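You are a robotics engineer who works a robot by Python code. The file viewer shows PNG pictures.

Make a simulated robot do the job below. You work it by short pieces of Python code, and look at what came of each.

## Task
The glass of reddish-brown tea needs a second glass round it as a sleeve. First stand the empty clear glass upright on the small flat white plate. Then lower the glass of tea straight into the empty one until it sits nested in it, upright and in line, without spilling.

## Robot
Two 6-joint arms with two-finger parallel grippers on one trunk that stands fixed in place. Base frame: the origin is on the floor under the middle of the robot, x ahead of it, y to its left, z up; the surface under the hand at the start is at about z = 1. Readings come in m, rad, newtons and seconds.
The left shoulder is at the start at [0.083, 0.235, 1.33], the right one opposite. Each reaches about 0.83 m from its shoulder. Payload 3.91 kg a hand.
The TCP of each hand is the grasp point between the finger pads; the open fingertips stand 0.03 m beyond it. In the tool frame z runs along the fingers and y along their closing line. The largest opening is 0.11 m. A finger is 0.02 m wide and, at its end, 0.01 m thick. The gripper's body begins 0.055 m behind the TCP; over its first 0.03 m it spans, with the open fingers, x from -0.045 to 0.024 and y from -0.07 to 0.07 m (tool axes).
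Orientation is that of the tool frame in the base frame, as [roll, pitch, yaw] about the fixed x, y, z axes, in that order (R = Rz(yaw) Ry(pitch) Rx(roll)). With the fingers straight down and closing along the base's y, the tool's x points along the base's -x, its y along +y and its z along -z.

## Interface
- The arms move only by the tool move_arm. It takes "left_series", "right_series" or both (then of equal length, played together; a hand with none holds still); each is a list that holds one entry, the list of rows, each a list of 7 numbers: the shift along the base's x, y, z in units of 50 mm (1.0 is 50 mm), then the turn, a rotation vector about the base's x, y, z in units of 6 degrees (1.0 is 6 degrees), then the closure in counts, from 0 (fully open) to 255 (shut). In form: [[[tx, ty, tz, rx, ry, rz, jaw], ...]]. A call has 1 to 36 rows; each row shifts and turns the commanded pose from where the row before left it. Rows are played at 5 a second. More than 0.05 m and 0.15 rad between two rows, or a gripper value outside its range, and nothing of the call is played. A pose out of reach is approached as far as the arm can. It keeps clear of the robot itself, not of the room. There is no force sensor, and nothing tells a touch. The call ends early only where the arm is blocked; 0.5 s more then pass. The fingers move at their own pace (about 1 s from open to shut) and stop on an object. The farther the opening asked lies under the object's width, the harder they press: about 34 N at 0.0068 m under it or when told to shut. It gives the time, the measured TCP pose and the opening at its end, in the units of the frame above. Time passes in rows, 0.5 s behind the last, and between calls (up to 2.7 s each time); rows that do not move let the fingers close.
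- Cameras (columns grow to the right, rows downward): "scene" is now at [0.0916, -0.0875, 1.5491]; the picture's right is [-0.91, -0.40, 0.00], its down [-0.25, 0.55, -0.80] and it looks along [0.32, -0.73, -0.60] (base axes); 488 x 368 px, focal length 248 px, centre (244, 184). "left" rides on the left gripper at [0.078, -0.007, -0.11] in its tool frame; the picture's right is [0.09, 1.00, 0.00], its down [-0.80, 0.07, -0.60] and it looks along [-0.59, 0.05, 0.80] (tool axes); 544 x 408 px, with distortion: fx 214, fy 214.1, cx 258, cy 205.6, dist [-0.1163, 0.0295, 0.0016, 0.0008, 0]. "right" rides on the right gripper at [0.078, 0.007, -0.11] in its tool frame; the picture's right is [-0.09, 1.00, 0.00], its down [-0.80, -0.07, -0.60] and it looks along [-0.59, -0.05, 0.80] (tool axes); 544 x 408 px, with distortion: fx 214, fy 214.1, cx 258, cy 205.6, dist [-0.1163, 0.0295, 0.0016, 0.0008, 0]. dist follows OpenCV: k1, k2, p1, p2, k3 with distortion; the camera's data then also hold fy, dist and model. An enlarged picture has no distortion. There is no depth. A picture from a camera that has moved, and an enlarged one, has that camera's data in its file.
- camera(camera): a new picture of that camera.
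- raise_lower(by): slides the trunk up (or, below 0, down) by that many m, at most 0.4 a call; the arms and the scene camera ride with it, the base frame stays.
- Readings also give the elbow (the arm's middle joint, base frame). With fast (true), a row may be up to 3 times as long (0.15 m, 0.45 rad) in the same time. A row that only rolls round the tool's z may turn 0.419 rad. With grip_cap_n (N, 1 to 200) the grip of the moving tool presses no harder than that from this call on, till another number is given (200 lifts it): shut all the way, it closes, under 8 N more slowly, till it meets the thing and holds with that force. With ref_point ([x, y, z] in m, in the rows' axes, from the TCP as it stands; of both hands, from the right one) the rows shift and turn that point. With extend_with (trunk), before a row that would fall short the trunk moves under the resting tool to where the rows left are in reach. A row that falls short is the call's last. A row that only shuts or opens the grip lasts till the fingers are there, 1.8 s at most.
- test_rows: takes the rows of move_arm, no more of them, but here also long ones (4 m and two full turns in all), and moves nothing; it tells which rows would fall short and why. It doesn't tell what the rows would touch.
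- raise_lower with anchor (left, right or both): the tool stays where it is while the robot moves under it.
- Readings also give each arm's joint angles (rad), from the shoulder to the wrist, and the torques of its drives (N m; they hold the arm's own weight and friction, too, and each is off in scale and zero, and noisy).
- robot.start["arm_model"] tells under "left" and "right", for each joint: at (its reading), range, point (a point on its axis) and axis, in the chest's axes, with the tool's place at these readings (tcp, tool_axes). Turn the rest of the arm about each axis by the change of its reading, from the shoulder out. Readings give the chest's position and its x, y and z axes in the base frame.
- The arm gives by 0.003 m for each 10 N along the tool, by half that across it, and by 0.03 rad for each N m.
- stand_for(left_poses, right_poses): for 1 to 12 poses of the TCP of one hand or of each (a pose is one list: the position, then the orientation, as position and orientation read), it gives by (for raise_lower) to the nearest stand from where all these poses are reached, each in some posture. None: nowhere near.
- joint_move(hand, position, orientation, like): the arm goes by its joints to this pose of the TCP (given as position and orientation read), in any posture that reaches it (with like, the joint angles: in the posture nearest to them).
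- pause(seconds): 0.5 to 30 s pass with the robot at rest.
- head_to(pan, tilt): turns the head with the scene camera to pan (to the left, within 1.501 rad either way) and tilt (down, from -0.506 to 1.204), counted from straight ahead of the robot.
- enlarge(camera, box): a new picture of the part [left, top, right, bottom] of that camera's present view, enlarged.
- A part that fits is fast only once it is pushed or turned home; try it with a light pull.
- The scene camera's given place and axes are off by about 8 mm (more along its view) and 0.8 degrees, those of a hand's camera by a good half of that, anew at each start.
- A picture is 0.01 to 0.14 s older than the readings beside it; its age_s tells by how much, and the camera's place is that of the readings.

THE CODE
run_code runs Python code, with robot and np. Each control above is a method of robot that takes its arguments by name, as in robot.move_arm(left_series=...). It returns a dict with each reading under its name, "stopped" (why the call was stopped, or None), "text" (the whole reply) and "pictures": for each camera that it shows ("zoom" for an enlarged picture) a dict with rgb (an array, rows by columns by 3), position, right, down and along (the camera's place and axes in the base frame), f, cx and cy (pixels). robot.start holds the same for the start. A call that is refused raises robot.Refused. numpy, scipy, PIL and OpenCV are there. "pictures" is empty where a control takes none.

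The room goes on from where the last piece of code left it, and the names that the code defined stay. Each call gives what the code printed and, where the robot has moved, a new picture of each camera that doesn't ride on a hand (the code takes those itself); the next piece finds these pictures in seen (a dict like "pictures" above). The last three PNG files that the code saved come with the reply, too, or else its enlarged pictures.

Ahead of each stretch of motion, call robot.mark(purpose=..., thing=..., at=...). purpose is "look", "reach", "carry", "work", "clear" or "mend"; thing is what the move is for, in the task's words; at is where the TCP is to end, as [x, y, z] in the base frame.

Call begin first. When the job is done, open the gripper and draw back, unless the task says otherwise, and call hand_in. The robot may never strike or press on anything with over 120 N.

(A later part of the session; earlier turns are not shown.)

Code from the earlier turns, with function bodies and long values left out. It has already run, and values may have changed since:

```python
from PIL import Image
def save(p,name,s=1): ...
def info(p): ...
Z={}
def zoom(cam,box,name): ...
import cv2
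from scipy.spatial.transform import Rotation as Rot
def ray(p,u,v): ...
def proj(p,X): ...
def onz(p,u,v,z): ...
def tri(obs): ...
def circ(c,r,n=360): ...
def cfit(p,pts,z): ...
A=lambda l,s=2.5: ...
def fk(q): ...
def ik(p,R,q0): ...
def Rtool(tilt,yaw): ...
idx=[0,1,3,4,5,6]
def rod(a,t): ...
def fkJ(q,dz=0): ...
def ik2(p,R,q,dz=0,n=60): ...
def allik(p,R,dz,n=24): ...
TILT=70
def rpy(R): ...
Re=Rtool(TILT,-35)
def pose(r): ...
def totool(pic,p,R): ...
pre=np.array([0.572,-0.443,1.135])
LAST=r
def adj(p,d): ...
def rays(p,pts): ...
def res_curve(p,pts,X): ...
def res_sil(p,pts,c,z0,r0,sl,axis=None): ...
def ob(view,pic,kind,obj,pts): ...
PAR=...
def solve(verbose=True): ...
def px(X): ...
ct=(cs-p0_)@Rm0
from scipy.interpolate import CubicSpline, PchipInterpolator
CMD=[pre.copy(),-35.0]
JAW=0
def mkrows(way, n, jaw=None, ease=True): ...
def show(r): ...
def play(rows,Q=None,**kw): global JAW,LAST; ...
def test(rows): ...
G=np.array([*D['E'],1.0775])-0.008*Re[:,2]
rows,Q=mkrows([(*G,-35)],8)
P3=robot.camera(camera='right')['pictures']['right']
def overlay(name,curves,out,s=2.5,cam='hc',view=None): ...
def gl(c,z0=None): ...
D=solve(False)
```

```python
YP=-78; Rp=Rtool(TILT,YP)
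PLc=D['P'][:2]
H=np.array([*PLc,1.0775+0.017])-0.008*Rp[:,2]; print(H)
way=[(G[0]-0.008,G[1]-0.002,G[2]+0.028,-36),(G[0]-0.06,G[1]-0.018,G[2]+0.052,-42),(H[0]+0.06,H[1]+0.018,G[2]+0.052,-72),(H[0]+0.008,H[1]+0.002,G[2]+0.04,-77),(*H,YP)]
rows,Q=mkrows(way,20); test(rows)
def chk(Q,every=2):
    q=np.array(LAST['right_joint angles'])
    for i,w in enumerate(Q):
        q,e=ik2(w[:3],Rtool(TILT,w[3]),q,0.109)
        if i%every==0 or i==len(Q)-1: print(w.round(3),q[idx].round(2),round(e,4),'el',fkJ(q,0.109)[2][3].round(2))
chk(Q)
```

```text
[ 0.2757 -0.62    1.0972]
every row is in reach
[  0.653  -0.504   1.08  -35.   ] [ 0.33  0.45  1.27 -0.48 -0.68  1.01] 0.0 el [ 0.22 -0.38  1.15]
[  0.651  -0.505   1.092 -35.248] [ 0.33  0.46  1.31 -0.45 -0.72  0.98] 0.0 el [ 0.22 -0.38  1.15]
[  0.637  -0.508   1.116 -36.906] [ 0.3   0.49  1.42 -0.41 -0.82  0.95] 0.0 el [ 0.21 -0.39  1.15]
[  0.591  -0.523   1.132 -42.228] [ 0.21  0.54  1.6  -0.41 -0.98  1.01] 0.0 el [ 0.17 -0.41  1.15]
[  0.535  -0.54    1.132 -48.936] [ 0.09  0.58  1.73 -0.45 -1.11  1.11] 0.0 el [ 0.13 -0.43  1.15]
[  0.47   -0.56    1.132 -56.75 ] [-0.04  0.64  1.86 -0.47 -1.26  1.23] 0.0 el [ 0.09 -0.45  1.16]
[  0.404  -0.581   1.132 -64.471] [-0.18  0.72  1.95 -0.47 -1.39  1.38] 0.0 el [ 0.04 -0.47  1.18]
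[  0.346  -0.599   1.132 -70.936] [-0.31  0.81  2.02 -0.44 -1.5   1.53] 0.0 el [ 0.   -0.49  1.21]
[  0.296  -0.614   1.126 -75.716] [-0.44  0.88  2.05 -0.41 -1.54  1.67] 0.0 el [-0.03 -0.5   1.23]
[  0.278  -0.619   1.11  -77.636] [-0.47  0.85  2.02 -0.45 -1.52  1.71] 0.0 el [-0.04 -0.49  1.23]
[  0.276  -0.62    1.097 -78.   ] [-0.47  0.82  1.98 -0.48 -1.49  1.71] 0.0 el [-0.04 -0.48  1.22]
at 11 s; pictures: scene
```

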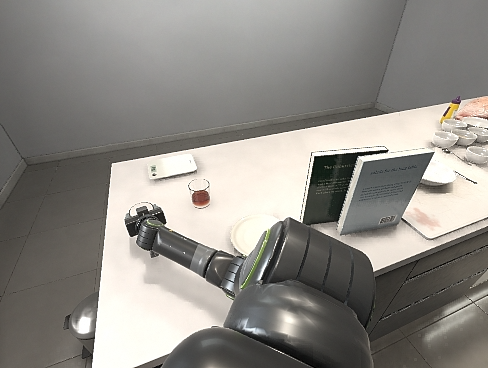

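```python
p=adj(Z['s2_right'],D['sc'])
for nm,b,t in [('green L',(58,311),(80,143)),('blue L',(147,332),(187,157)),('blue R',(279,312),(366,143))]:
    B=onz(p,*b,1.0); zs=np.linspace(1.1,1.4,61); d=[np.linalg.norm(onz(p,*t,z)[:2]-B[:2]) for z in zs]; print(nm,B,zs[np.argmin(d)],min(d))
```

```text
green L [ 0.1644 -0.7467  1.    ] 1.3 0.010992880678747352
blue L [ 0.0319 -0.7583  1.    ] 1.3 0.017905769652502804
blue R [-0.1496 -0.8836  1.    ] 1.3 0.0007342029438233191
at 11 s; pictures: none, as the robot has not moved
```

```python
robot.mark(purpose='carry',thing='empty clear glass',at=[float(H[0]),float(H[1]),1.087])
r=play(rows)
P5=robot.camera(camera='right')['pictures']['right']; save(P5,'right5.png',2)
zoom('right',[130,30,400,262],'r5_empty'); overlay('r5_empty',gl(PLc,1.0165),'o1.png')
zoom('scene',[215,185,305,265],'s5'); overlay('s5',gl(PLc,1.0165)+[circ(D['P'][:3],D['P'][3],90)],'o2.png',cam='sc')
```

```text
t 15.3 stop None pos [ 0.2765 -0.62    1.0972] err mm [ 0.8 -0.  -0. ] rot err [-0.0016  0.0013 -0.0036] w 0.0001
 q [-0.473, 0.82, 0.0, 1.995, -0.476, -1.504, 1.716] tau [0.47, 9.2, -0.88, 3.62, -0.86, -0.29, -0.02] chest [0.0028, -0.0001, 1.4368]
{'position': array([ 0.2557, -0.4911,  1.0606]), 'right': array([0.9815, 0.1726, 0.0826]), 'down': array([-0.1268,  0.263 ,  0.9564]), 'along': array([ 0.1434, -0.9493,  0.28  ]), 'f': 341.8, 'cx': 259.7, 'cy': 314.6, 'age_s': 0.041}
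(410, 544, 3)
{'position': array([ 0.0906, -0.0881,  1.6572]), 'right': array([-0.9144, -0.4048,  0.0009]), 'down': array([-0.2448,  0.5511, -0.7977]), 'along': array([ 0.3224, -0.7296, -0.6031]), 'f': 1143.2, 'cx': 170.4, 'cy': -4.6, 'age_s': 0.039}
(368, 488, 3)
at 15 s; pictures: scene, o1.png, s5.png, o2.png
```

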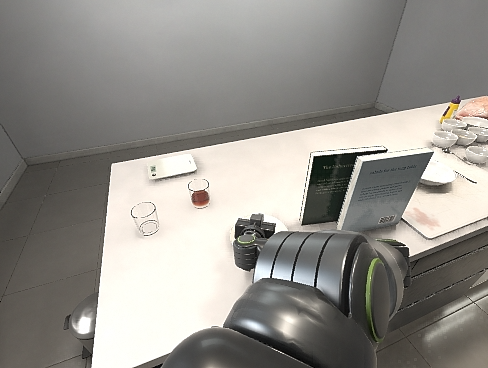

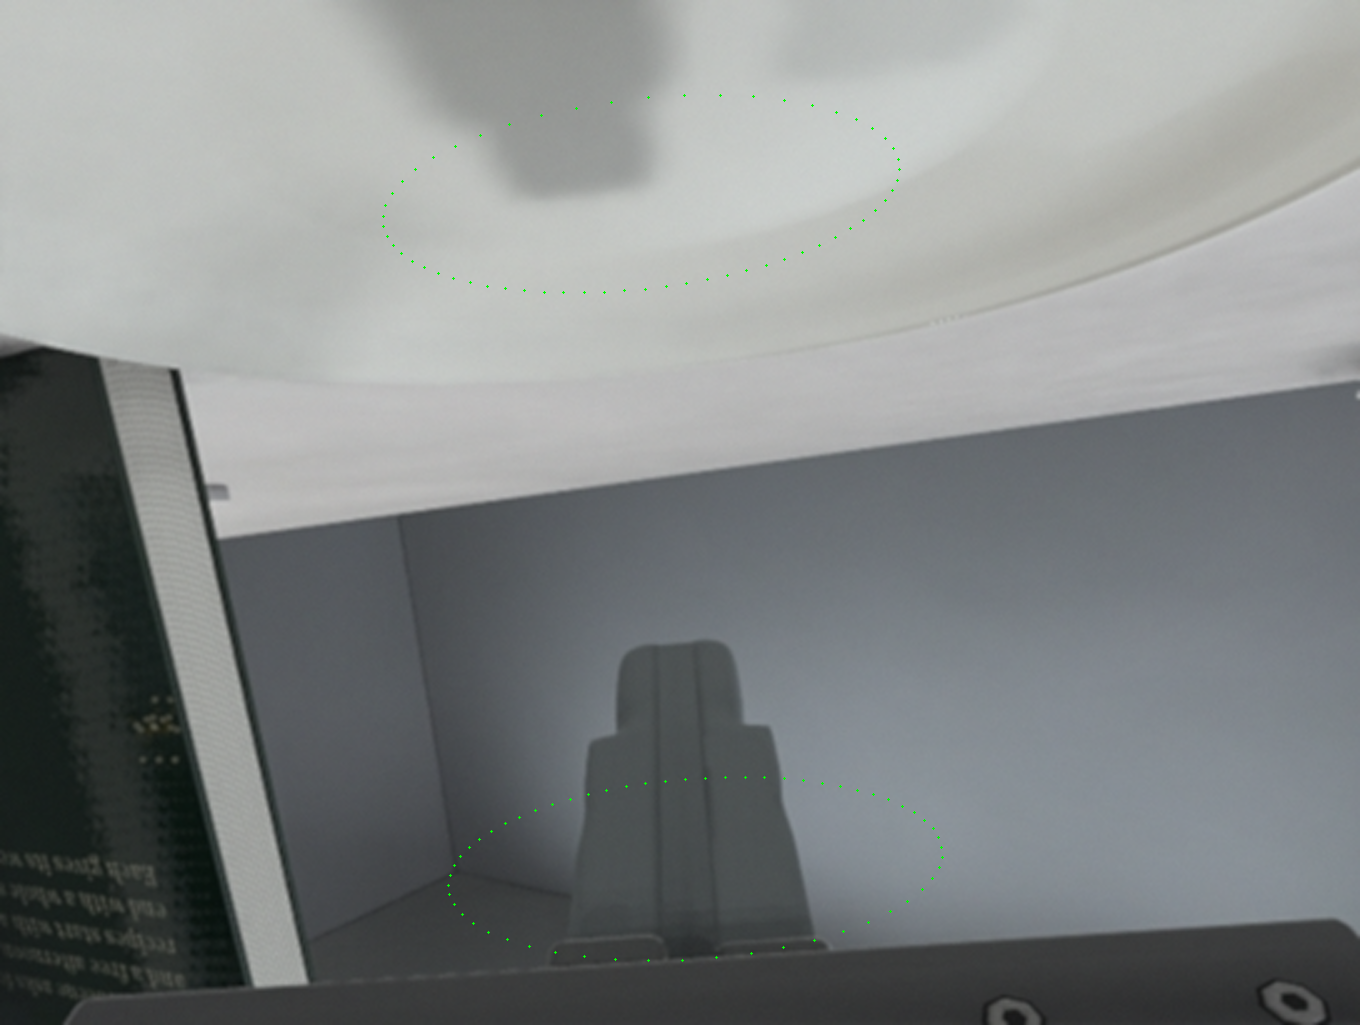

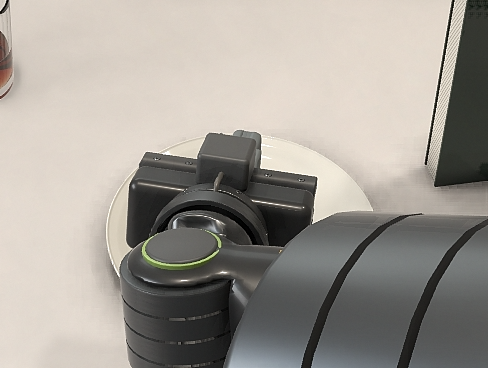

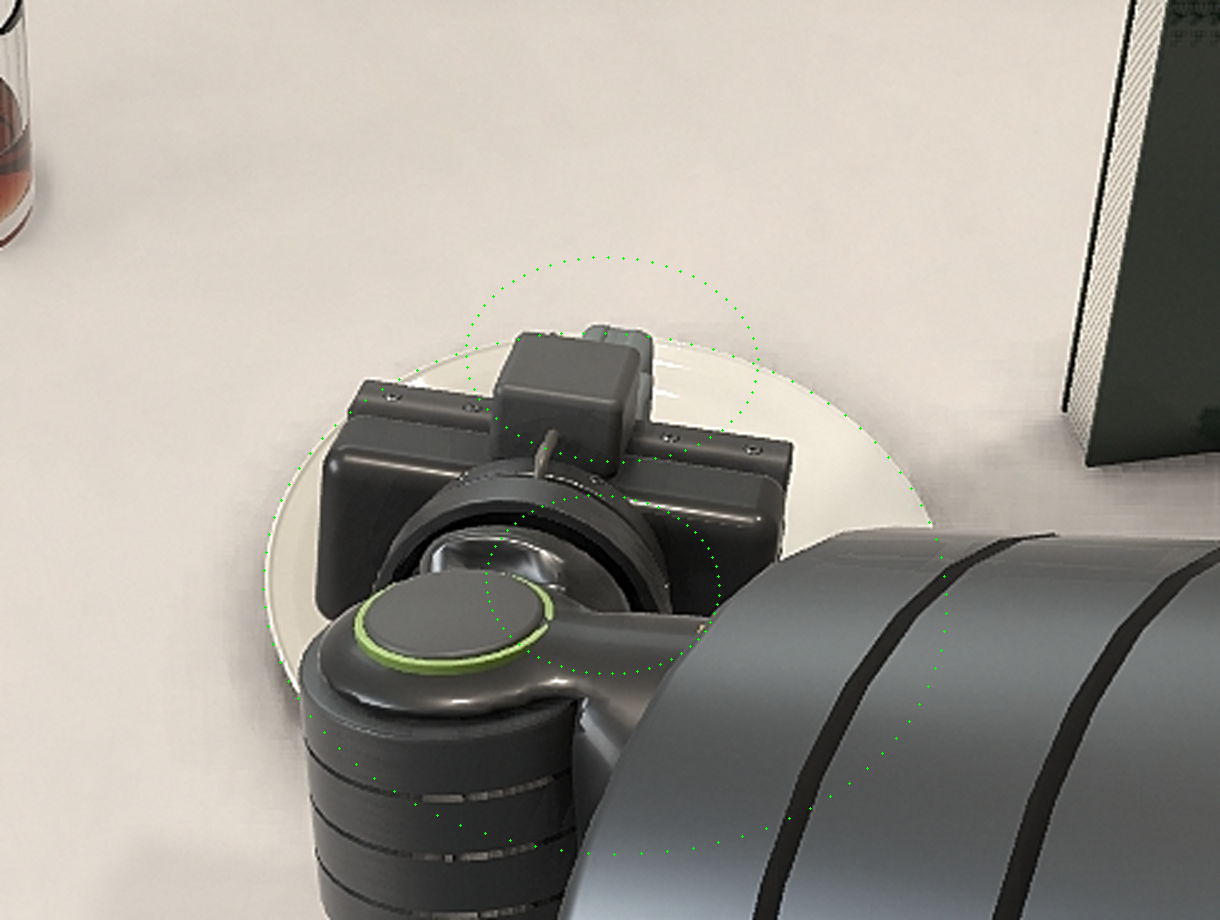

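```python
print(LAST['text'])
zoom('scene',[115,195,175,240],'s5_empty'); overlay('s5_empty',gl(D['E']),'o1.png',cam='sc')
zoom('scene',[170,170,230,215],'s5_tea'); overlay('s5_tea',gl(D['T']),'o2.png',cam='sc')
save(P5,'right5.png',2)
```

```text
time_s: 15.3
left_position: [0.3106, 0.3184, 1.4293]
left_orientation: [3.14, -0.002, 3.141]
left_grip_width: 0.1101
left_joint angles: [0.175, 2.548, 0.0, 2.304, 2.492, -1.134, 0.466]
left_joint torques: [3.06, 7.01, 0.19, -6.05, 0.13, 0.03, -0.13]
left_elbow: [0.0646, 0.4308, 1.7296]
right_position: [0.2765, -0.62, 1.0972]
right_orientation: [-3.137, 1.223, 1.781]
right_grip_width: 0.0001
right_joint angles: [-0.473, 0.82, 0.0, 1.995, -0.476, -1.504, 1.716]
right_joint torques: [0.47, 9.2, -0.88, 3.62, -0.86, -0.29, -0.02]
right_elbow: [-0.045, -0.4834, 1.2252]
right joints allow a turn about the tool's z of: [1.222, -4.712]
trunk travel left (down, up): [-0.935, 0.005]
chest position: [0.0028, -0.0001, 1.4368]
chest axes: [[1.0, 0.0, -0.0013], [0.0, 1.0, 0.0006], [0.0013, -0.0006, 1.0]]
head pan, tilt: [-1.154, 0.646]
{'position': array([ 0.0906, -0.0881,  1.6572]), 'right': array([-0.9144, -0.4048,  0.0009]), 'down': array([-0.2448,  0.5511, -0.7977]), 'along': array([ 0.3224, -0.7296, -0.6031]), 'f': 2021.2, 'cx': 1049.2, 'cy': -88.5, 'age_s': 0.039}
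(368, 488, 3)
{'position': array([ 0.0906, -0.0881,  1.6572]), 'right': array([-0.9144, -0.4048,  0.0009]), 'down': array([-0.2448,  0.5511, -0.7977]), 'along': array([ 0.3224, -0.7296, -0.6031]), 'f': 2021.2, 'cx': 601.9, 'cy': 114.9, 'age_s': 0.039}
(368, 488, 3)
at 15 s; pictures: s5_tea.png, o2.png, right5.png
```

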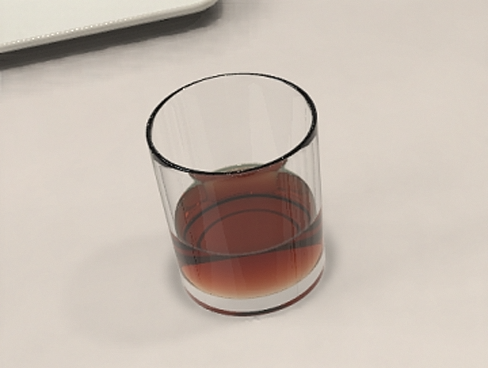

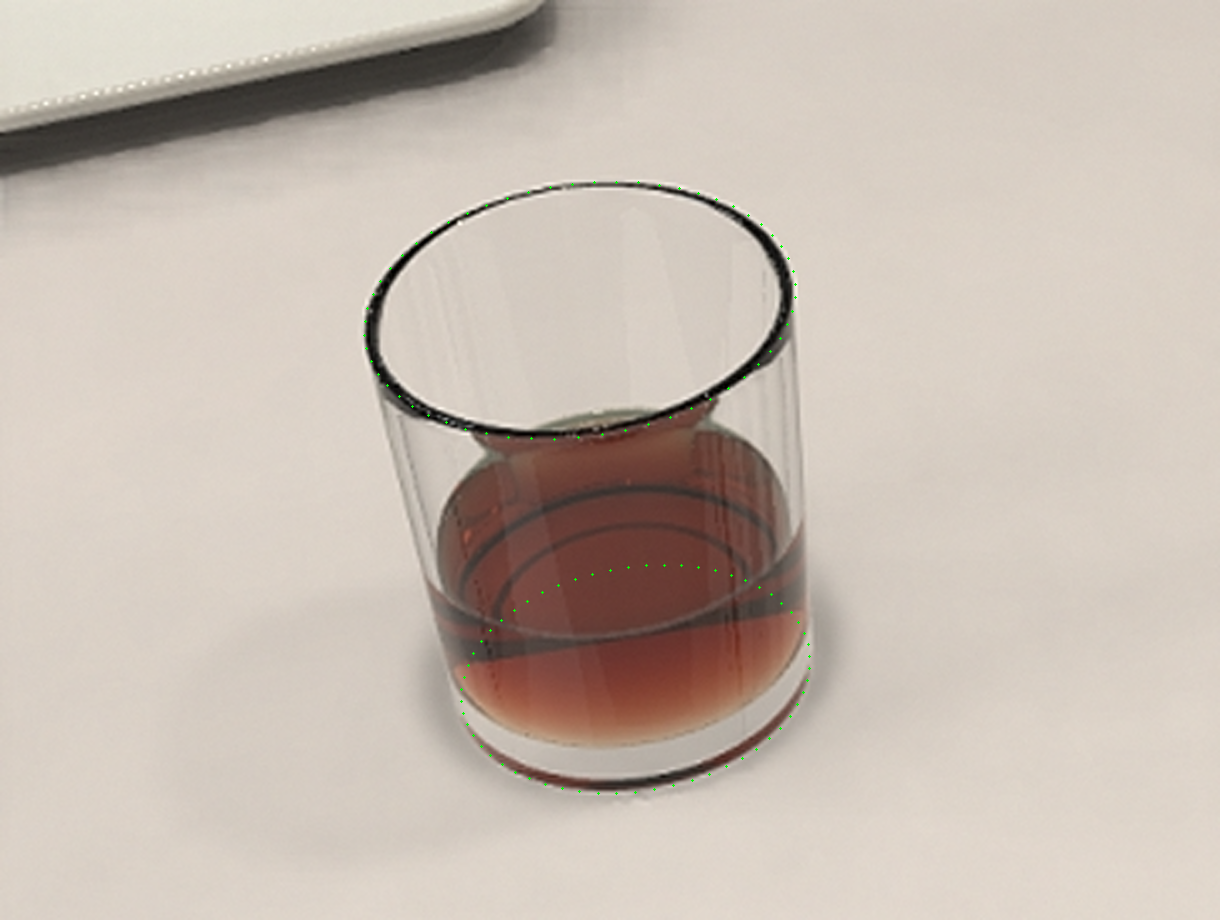

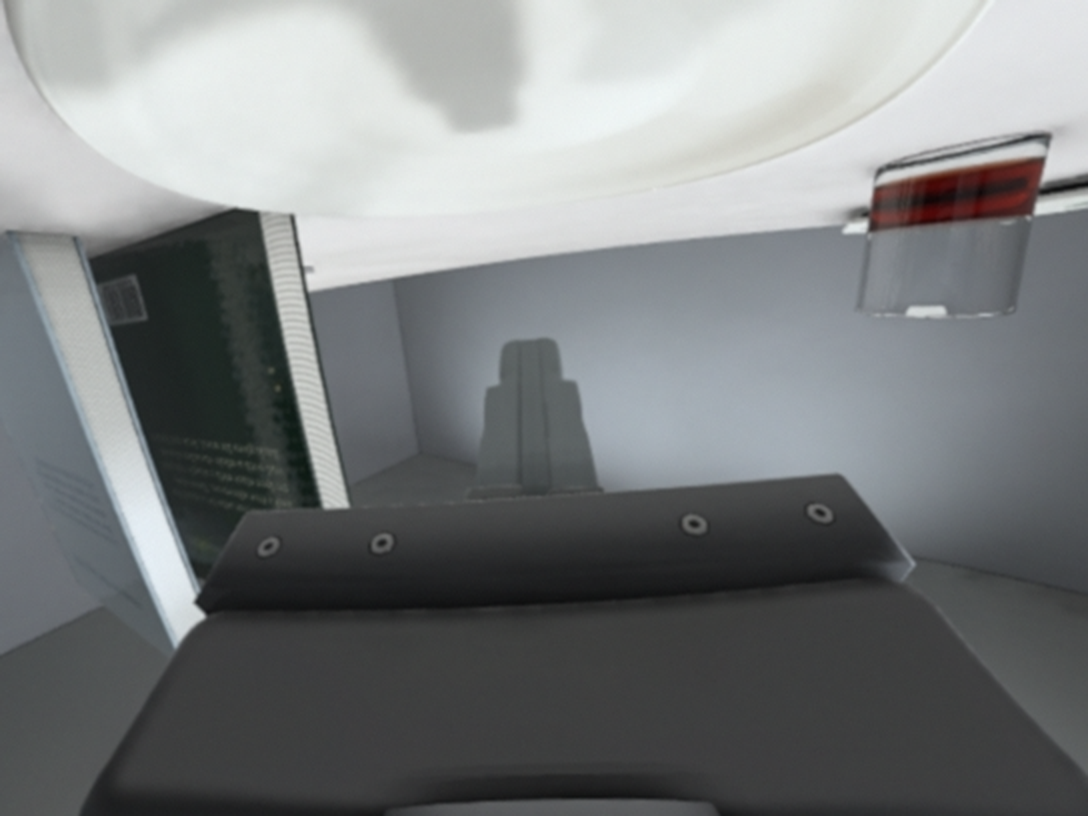

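View /workdir/runs/start0/o1.png

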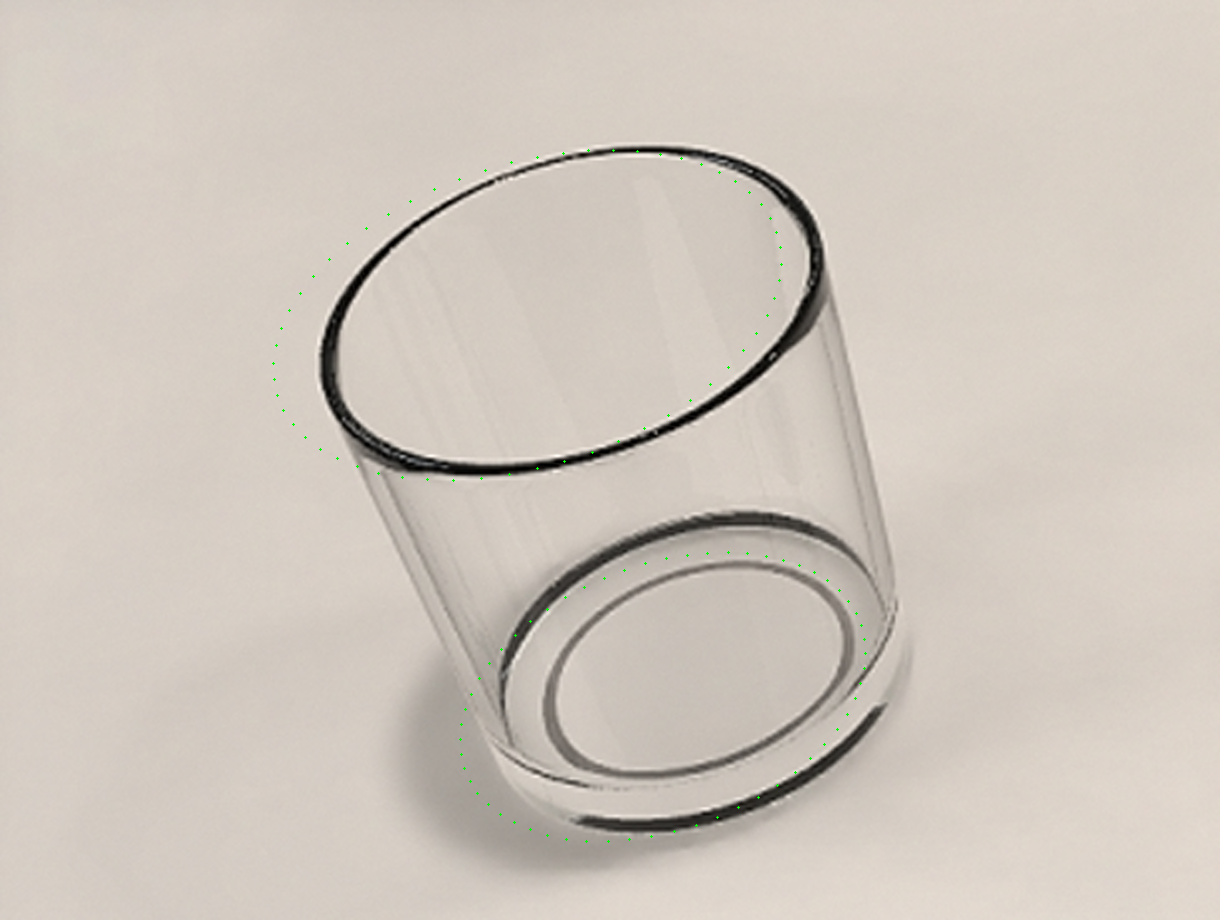

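```python
PAR['E2']=([0.652,-0.51],[1,1])
ob('s5','s5_empty','rim','E2',A([(320,370),(335,312),(385,245),(460,194),(550,158),(640,144),(720,154),(785,186),(818,230),(824,270),(790,345),(720,403),(640,442),(560,466),(480,476),(410,470),(350,435)]))
ob('s5','s5_tea','rim','T',A([(364,330),(378,281),(420,232),(490,196),(570,182),(650,183),(720,203),(770,241),(794,295),(775,350),(710,400),(640,427),(550,438),(470,430),(400,398)]))
ob('s5','s5','plate','P',A([(265,580),(272,520),(300,463),(340,420),(440,366),(680,342),(760,365),(840,408),(900,470),(930,518),(275,650),(298,692)]))
ob('r5','r5_empty','plate','P',A([(40,347),(150,366),(300,381),(450,385),(600,377),(800,348),(950,319),(1100,279),(1250,224),(1350,175)]))
zoom('right',[415,55,544,170],'r5_tea'); save(Z['r5_tea'],'r5_tea.png',2.5)
D=solve(False)
d=D['E2']-D['E']; print('shift',d,'along closing',d@Re[:2,1],'forward',d@Re[:2,2]/np.linalg.norm(Re[:2,2]))
print((Q[:6,:3]-Q[0,:3]))
```

```text
{'position': array([ 0.2557, -0.4911,  1.0606]), 'right': array([0.9815, 0.1726, 0.0826]), 'down': array([-0.1268,  0.263 ,  0.9564]), 'along': array([ 0.1434, -0.9493,  0.28  ]), 'f': 660.2, 'cx': -451.5, 'cy': 527.2, 'age_s': 0.041}
(410, 544, 3)
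hc [-0.0041 -0.0036  0.0027 -0.0027 -0.0085  0.0055] +- [0.0004 0.0006 0.0009 0.0019 0.002  0.0014]
sc [ 0.0068  0.      0.0006  0.006  -0.0122  0.0053] +- [0.0025 0.0017 0.0018 0.0019 0.0029 0.0019]
zt [0.9991] +- [0.0009]
h [0.0916] +- [0.0003]
rt [0.0399] +- [0.0001]
rb [0.035] +- [0.0002]
rbb [0.0342] +- [0.0002]
E [ 0.6589 -0.5091] +- [0.0009 0.0008]
T [ 0.5578 -0.7062] +- [0.0008 0.001 ]
P [ 0.2769 -0.6286  1.0198  0.0995] +- [0.0009 0.0011 0.0011 0.0003]
fin [-0.0003  0.0002  0.    ] +- [0.0003 0.0005 0.0009]
vr0 [ 0.0001 -0.0004  0.0004 -0.0007  0.0004  0.0006] +- 
vr2 [-0.0003  0.0003 -0.0002  0.0017 -0.0009 -0.0015] +- 
vs0 [ 0.0003  0.0002 -0.0005  0.0001  0.0001  0.0005] +- 
vs2 [-0.0001 -0.      0.0001  0.0001 -0.0002  0.0004] +- 
vr1 [-0.      0.0001 -0.0004  0.0008  0.0001  0.0003] +- 
vs1 [-0.     -0.0001  0.0002  0.0002 -0.0001 -0.0014] +- 
vs3 [-0.0001 -0.      0.      0.     -0.0003  0.0001] +- 
vr3 [ 0.0003 -0.0006 -0.     -0.0005  0.0004 -0.    ] +- 
E2 [ 0.6529 -0.5129] +- [0.0011 0.001 ]
vs5 [-0.0001 -0.0001  0.0001 -0.0003  0.0003  0.0005] +- 
vr5 [ 0.0004  0.0004  0.0003 -0.0014  0.0001  0.0011] +- 
shift [-0.006  -0.0038] along closing -0.006603414638230624 forward -0.002760340529618632
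[[ 0.      0.      0.    ]
 [-0.0003 -0.      0.0031]
 [-0.0019 -0.0004  0.0122]
 [-0.0061 -0.0015  0.0247]
 [-0.0157 -0.0042  0.0358]
 [-0.0361 -0.0105  0.0469]]
at 15 s; pictures: r5_tea.png
```

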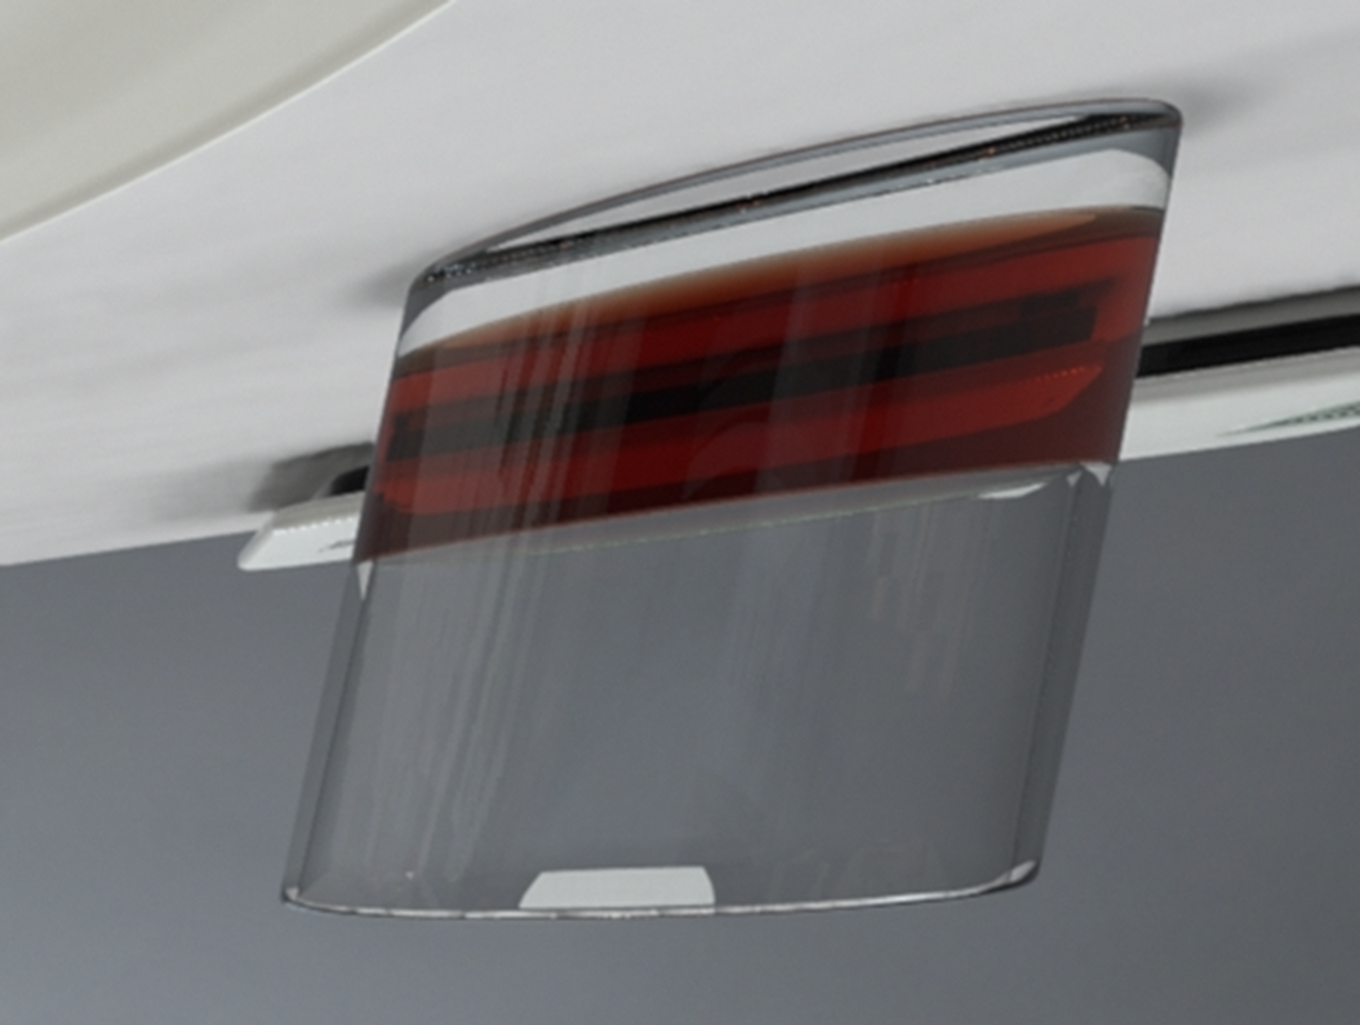

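```python
def handpts(w=0.11):
    P=[]
    for s in (-1,1):
        for x in (-0.01,0,0.01):
            for y in (w/2,w/2+0.012):
                for z in np.linspace(-0.055,0.03,18): P.append((x,s*y,z))
    for x in (-0.045,0,0.024):
        for y in np.linspace(-0.07,0.07,15):
            for z in (-0.055,-0.085): P.append((x,y,z))
    for c in ct: P.append(c)
    return np.array(P)
def clear(Q,c,ztop,w=0.11):
    out=[];P=handpts(w)
    Qd=np.array([Q[i]+(Q[i+1]-Q[i])*t for i in range(len(Q)-1) for t in (0,.33,.66)]+[Q[-1]])
    for q in Qd:
        X=P@Rtool(TILT,q[3]).T+q[:3]; dr=np.maximum(np.linalg.norm(X[:,:2]-c[:2],axis=1)-0.04,0); dz=np.maximum(X[:,2]-ztop,0)
        out.append(np.hypot(dr,dz).min())
    return round(min(out),4)
G2=np.array([*D['E2'],1.0695])-0.006*Re[:,2]; print(G2)
way=[(0.33,-0.60,1.125,-72),(0.56,-0.50,1.128,-43),(0.622,-0.493,1.112,-36),(*G2,-35)]
n=18
rows,Q=mkrows(way,n,jaw=np.r_[200,130,60,np.zeros(n-3)])
print(clear(Q,D['E2'],1.091),clear(Q,D['T'],1.091),np.abs(np.array(rows)[:,:3]).max())
robot.mark(purpose='mend',thing='empty clear glass',at=G2.tolist())
assert clear(Q,D['E2'],1.091)>0.008
r=play(rows,grip_cap_n=200)
zoom('right',[130,30,400,262],'r6_empty'); overlay('r6_empty',gl(D['E2']),'o1.png')
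zoom('scene',[108,188,178,240],'s6_hand'); overlay('s6_hand',gl(D['E2']),'o2.png',cam='sc')
```

```text
[ 0.6482 -0.5097  1.0716]
0.0111 0.1025 0.6921331861665969
t 19.3 stop None pos [ 0.6495 -0.5085  1.0732] err mm [1.3 1.2 1.6] rot err [ 0.0032  0.0036 -0.0002] w 0.11
 q [0.314, 0.454, 0.0, 1.274, -0.487, -0.67, 1.023] tau [12.94, 8.15, -0.84, 5.57, -0.46, 0.38, 0.0] chest [0.0034, -0.0003, 1.4374]
{'position': array([ 0.5471, -0.4275,  1.0356]), 'right': array([0.596 , 0.7986, 0.0831]), 'down': array([-0.2712,  0.1027,  0.957 ]), 'along': array([ 0.7557, -0.593 ,  0.2778]), 'f': 341.8, 'cx': 259.7, 'cy': 314.6, 'age_s': 0.017}
(410, 544, 3)
{'position': array([ 0.0932, -0.0874,  1.6571]), 'right': array([-0.9144, -0.4049,  0.0025]), 'down': array([-0.2461,  0.5508, -0.7976]), 'along': array([ 0.3215, -0.7299, -0.6032]), 'f': 1732.5, 'cx': 948.1, 'cy': -25.1, 'age_s': 0.015}
(368, 488, 3)
at 19 s; pictures: scene, o1.png, s6_hand.png, o2.png
```

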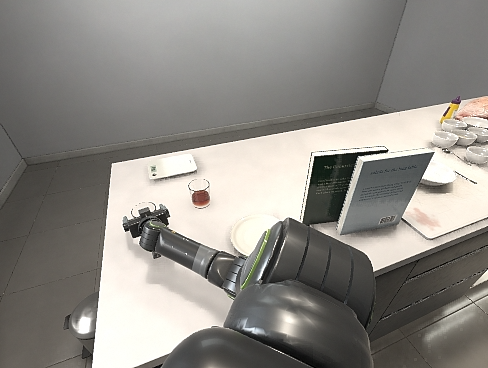

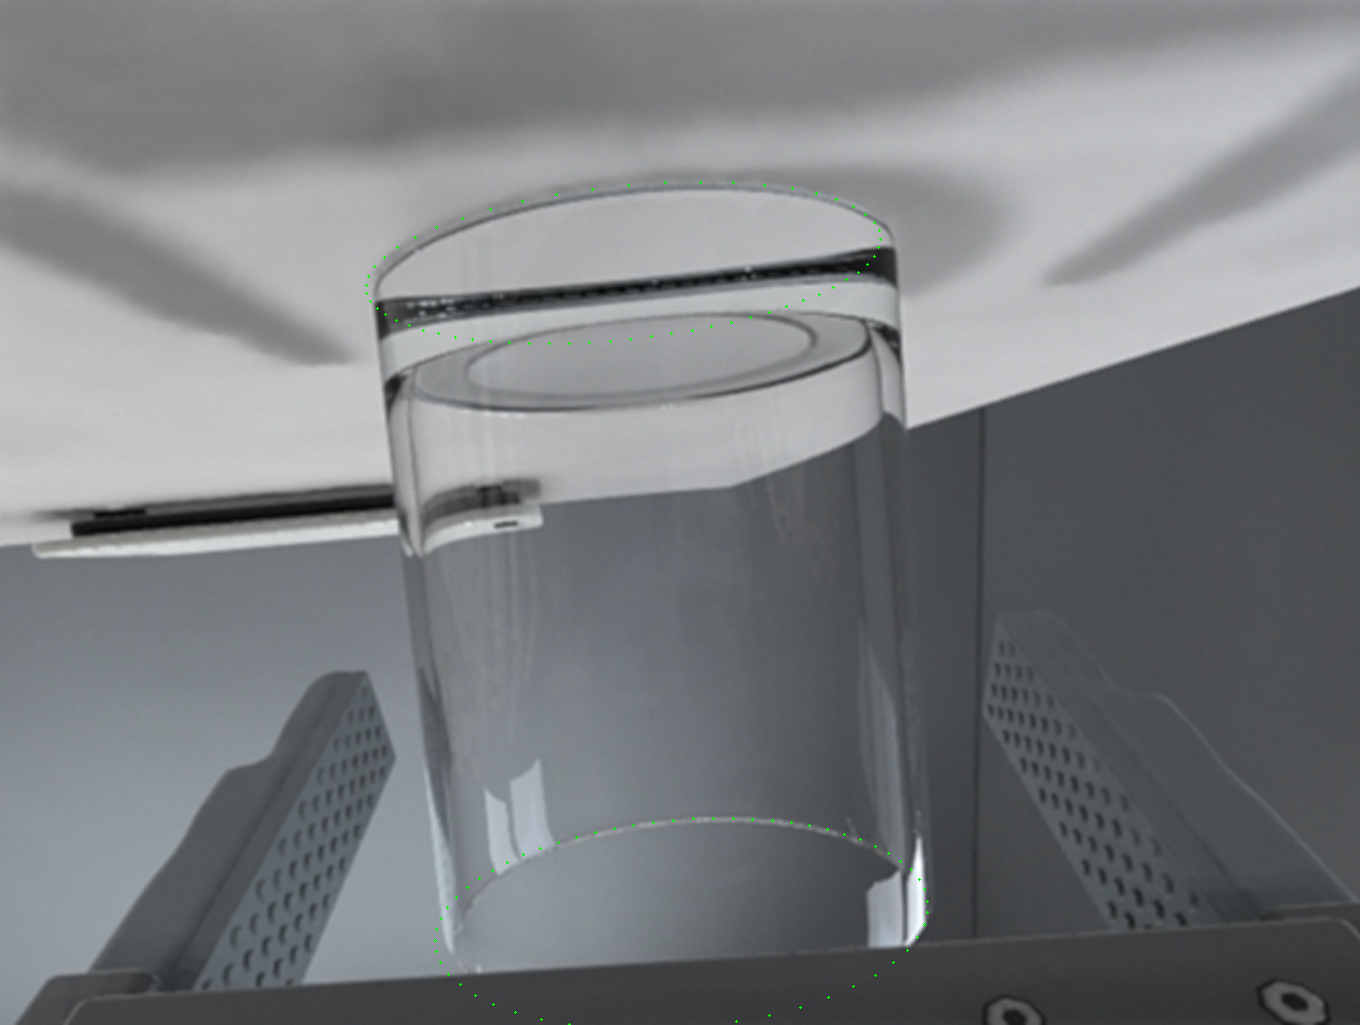

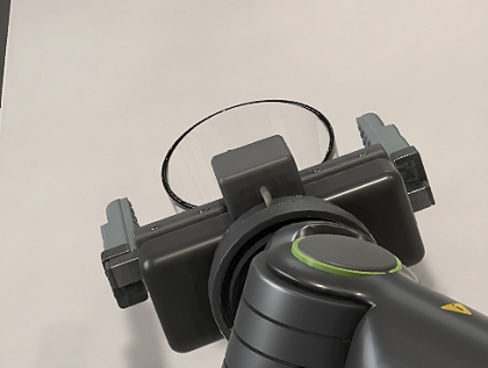

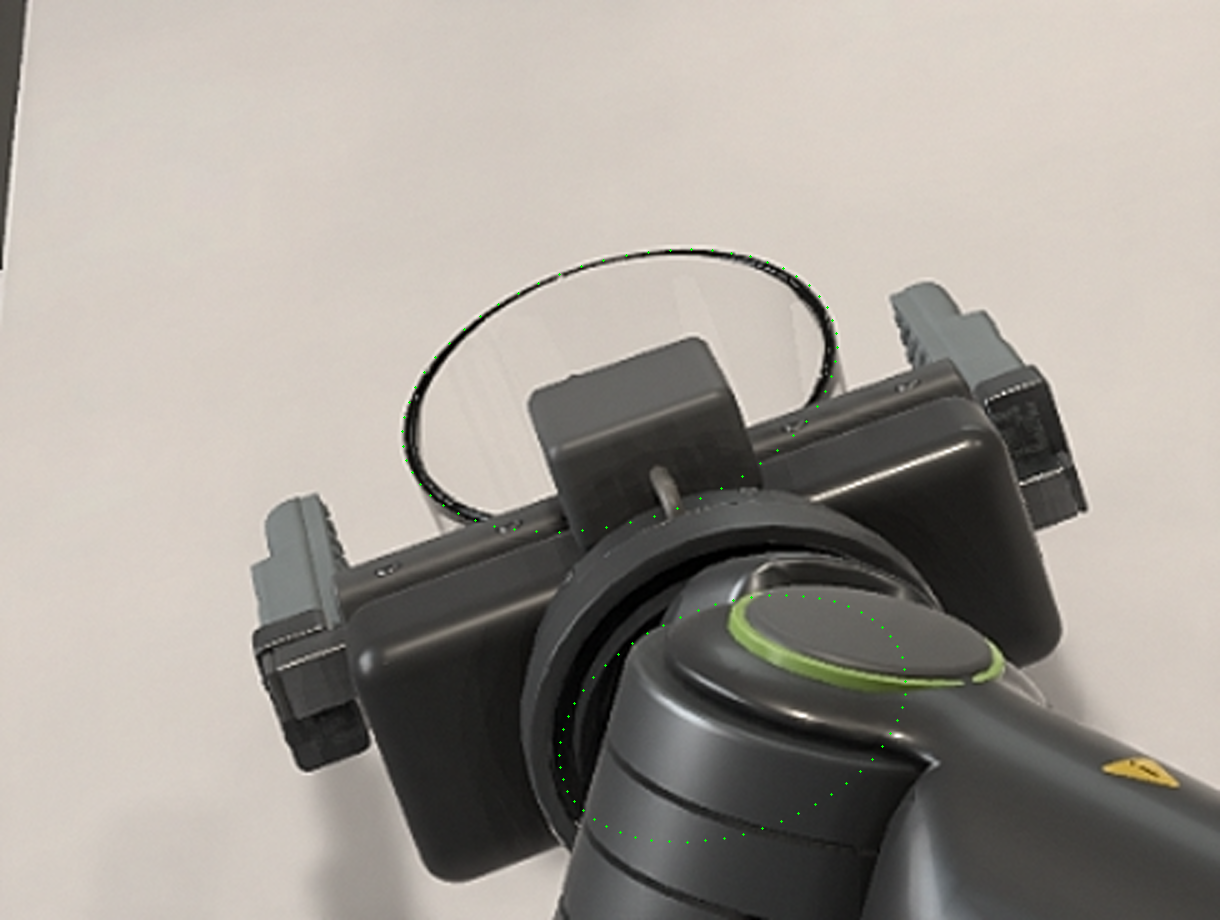

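```python
r=play([[0,0,0,0,0,0,255]]); print(r['text'])
zoom('right',[130,30,400,262],'r7_empty'); overlay('r7_empty',gl(D['E2']),'o1.png')
zoom('scene',[108,188,178,240],'s7_hand'); overlay('s7_hand',gl(D['E2']),'o2.png',cam='sc')
```

```text
t 21.2 stop None pos [ 0.6492 -0.5084  1.0733] err mm [1.  1.3 1.7] rot err [0.0034 0.0058 0.0018] w 0.0783
 q [0.314, 0.454, 0.0, 1.276, -0.482, -0.672, 1.018] tau [12.87, 8.59, -0.89, 5.63, -0.63, 0.43, 0.03] chest [0.0034, -0.0001, 1.4374]
time_s: 21.2
left_position: [0.3112, 0.3199, 1.4298]
left_orientation: [-3.142, -0.002, 3.141]
left_grip_width: 0.1101
left_joint angles: [0.183, 2.543, 0.0, 2.309, 2.489, -1.14, 0.473]
left_joint torques: [3.49, 7.19, 0.14, -5.8, 0.09, -0.06, -0.08]
left_elbow: [0.0615, 0.4321, 1.7275]
right_position: [0.6492, -0.5084, 1.0733]
right_orientation: [-3.14, 1.215, 2.534]
right_grip_width: 0.0783
right_joint angles: [0.314, 0.454, 0.0, 1.276, -0.482, -0.672, 1.018]
right_joint torques: [12.87, 8.59, -0.89, 5.63, -0.63, 0.43, 0.03]
right_elbow: [0.2115, -0.3838, 1.1477]
right joints allow a turn about the tool's z of: [1.92, -4.014]
trunk travel left (down, up): [-0.935, 0.005]
chest position: [0.0034, -0.0001, 1.4374]
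chest axes: [[1.0, 0.0, -0.0028], [0.0, 1.0, 0.0], [0.0028, 0.0, 1.0]]
head pan, tilt: [-1.154, 0.646]
{'position': array([ 0.5467, -0.4282,  1.0371]), 'right': array([0.5955, 0.7992, 0.0822]), 'down': array([-0.2701,  0.1029,  0.9574]), 'along': array([ 0.7566, -0.5923,  0.277 ]), 'f': 341.8, 'cx': 259.7, 'cy': 314.6, 'age_s': 0.022}
(410, 544, 3)
{'position': array([ 0.0932, -0.0872,  1.6571]), 'right': array([-0.9144, -0.4049,  0.0026]), 'down': array([-0.2461,  0.5507, -0.7976]), 'along': array([ 0.3215, -0.7299, -0.6032]), 'f': 1732.5, 'cx': 948.1, 'cy': -25.1, 'age_s': 0.019}
(368, 488, 3)
at 21 s; pictures: scene, o1.png, s7_hand.png, o2.png
```

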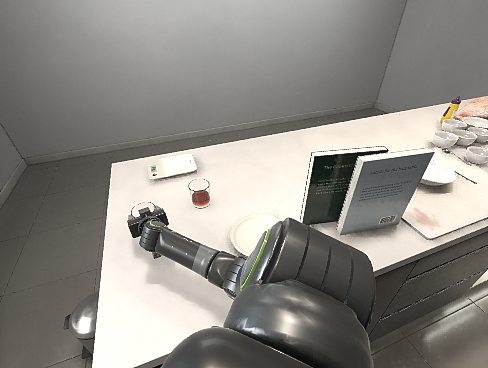

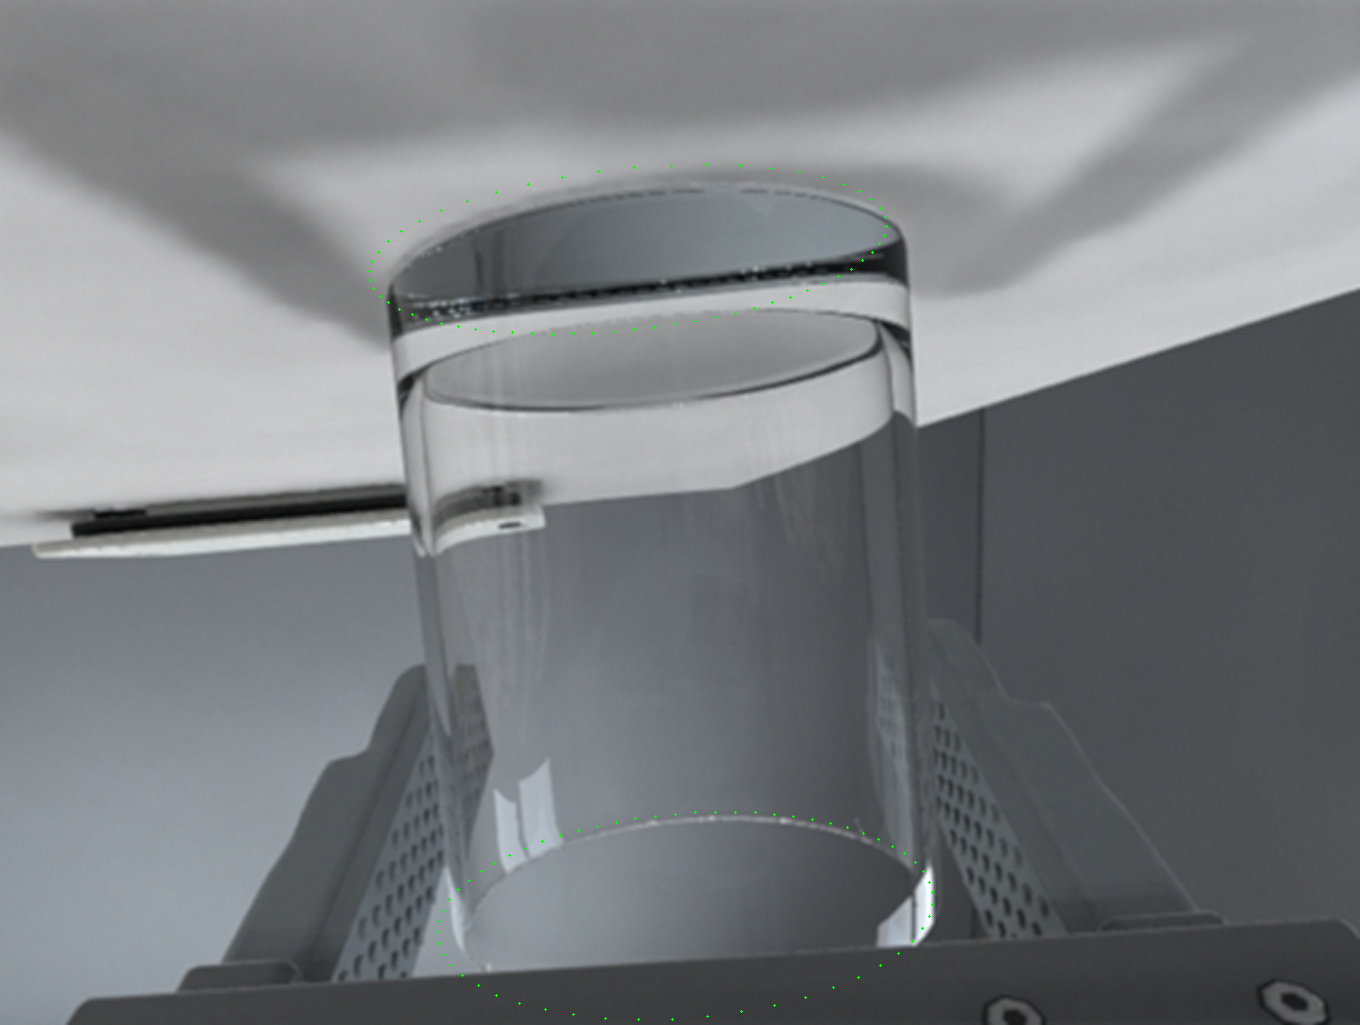

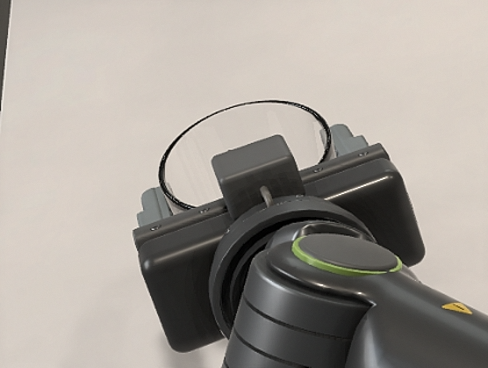

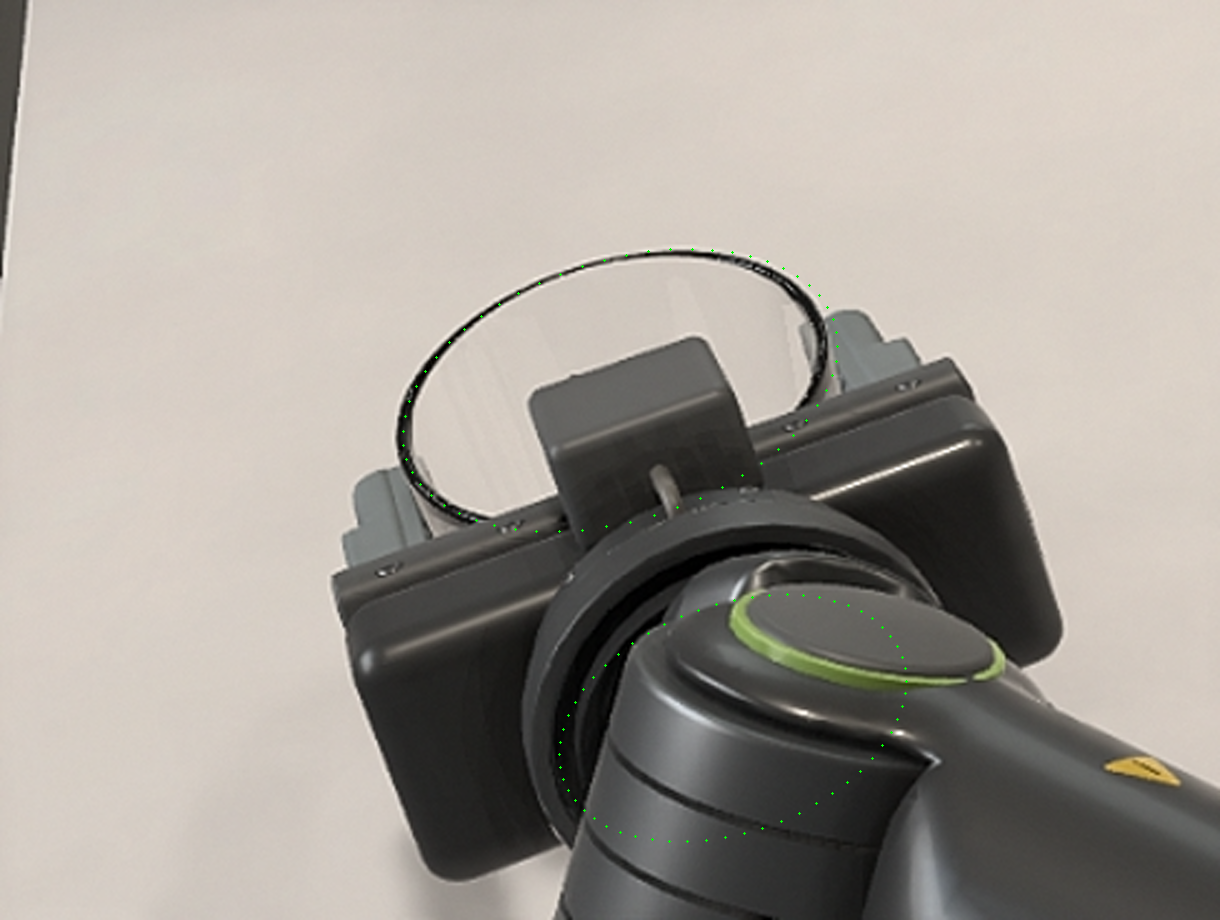

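```python
robot.mark(purpose='carry',thing='empty clear glass',at=[float(H[0]),float(H[1]),1.079])
rows,Q=mkrows([(*(CMD[0]+[0,0,0.010]),-35)],3)
r=play(rows)
zoom('right',[130,30,400,262],'r8_empty')
a=Z['r7_empty']['rgb'];b=Z['r8_empty']['rgb']
Image.fromarray(np.hstack([a,b])).resize((544*3,615),Image.LANCZOS).save('cmp.png')
```

```text
t 22.8 stop None pos [ 0.6491 -0.5075  1.0809] err mm [ 0.9  2.2 -0.7] rot err [ 0.0028  0.0062 -0.0001] w 0.0783
 q [0.311, 0.464, 0.0, 1.309, -0.452, -0.7, 0.991] tau [14.08, 8.26, -0.87, 6.9, -0.85, 0.61, -0.01] chest [0.0039, -0.0007, 1.4374]
{'position': array([ 0.5456, -0.4282,  1.0453]), 'right': array([0.5949, 0.7996, 0.0812]), 'down': array([-0.2686,  0.1026,  0.9577]), 'along': array([ 0.7576, -0.5916,  0.2759]), 'f': 341.8, 'cx': 259.7, 'cy': 314.6, 'age_s': 0.042}
(410, 544, 3)
at 23 s; pictures: scene, r8_empty.png, cmp.png
```

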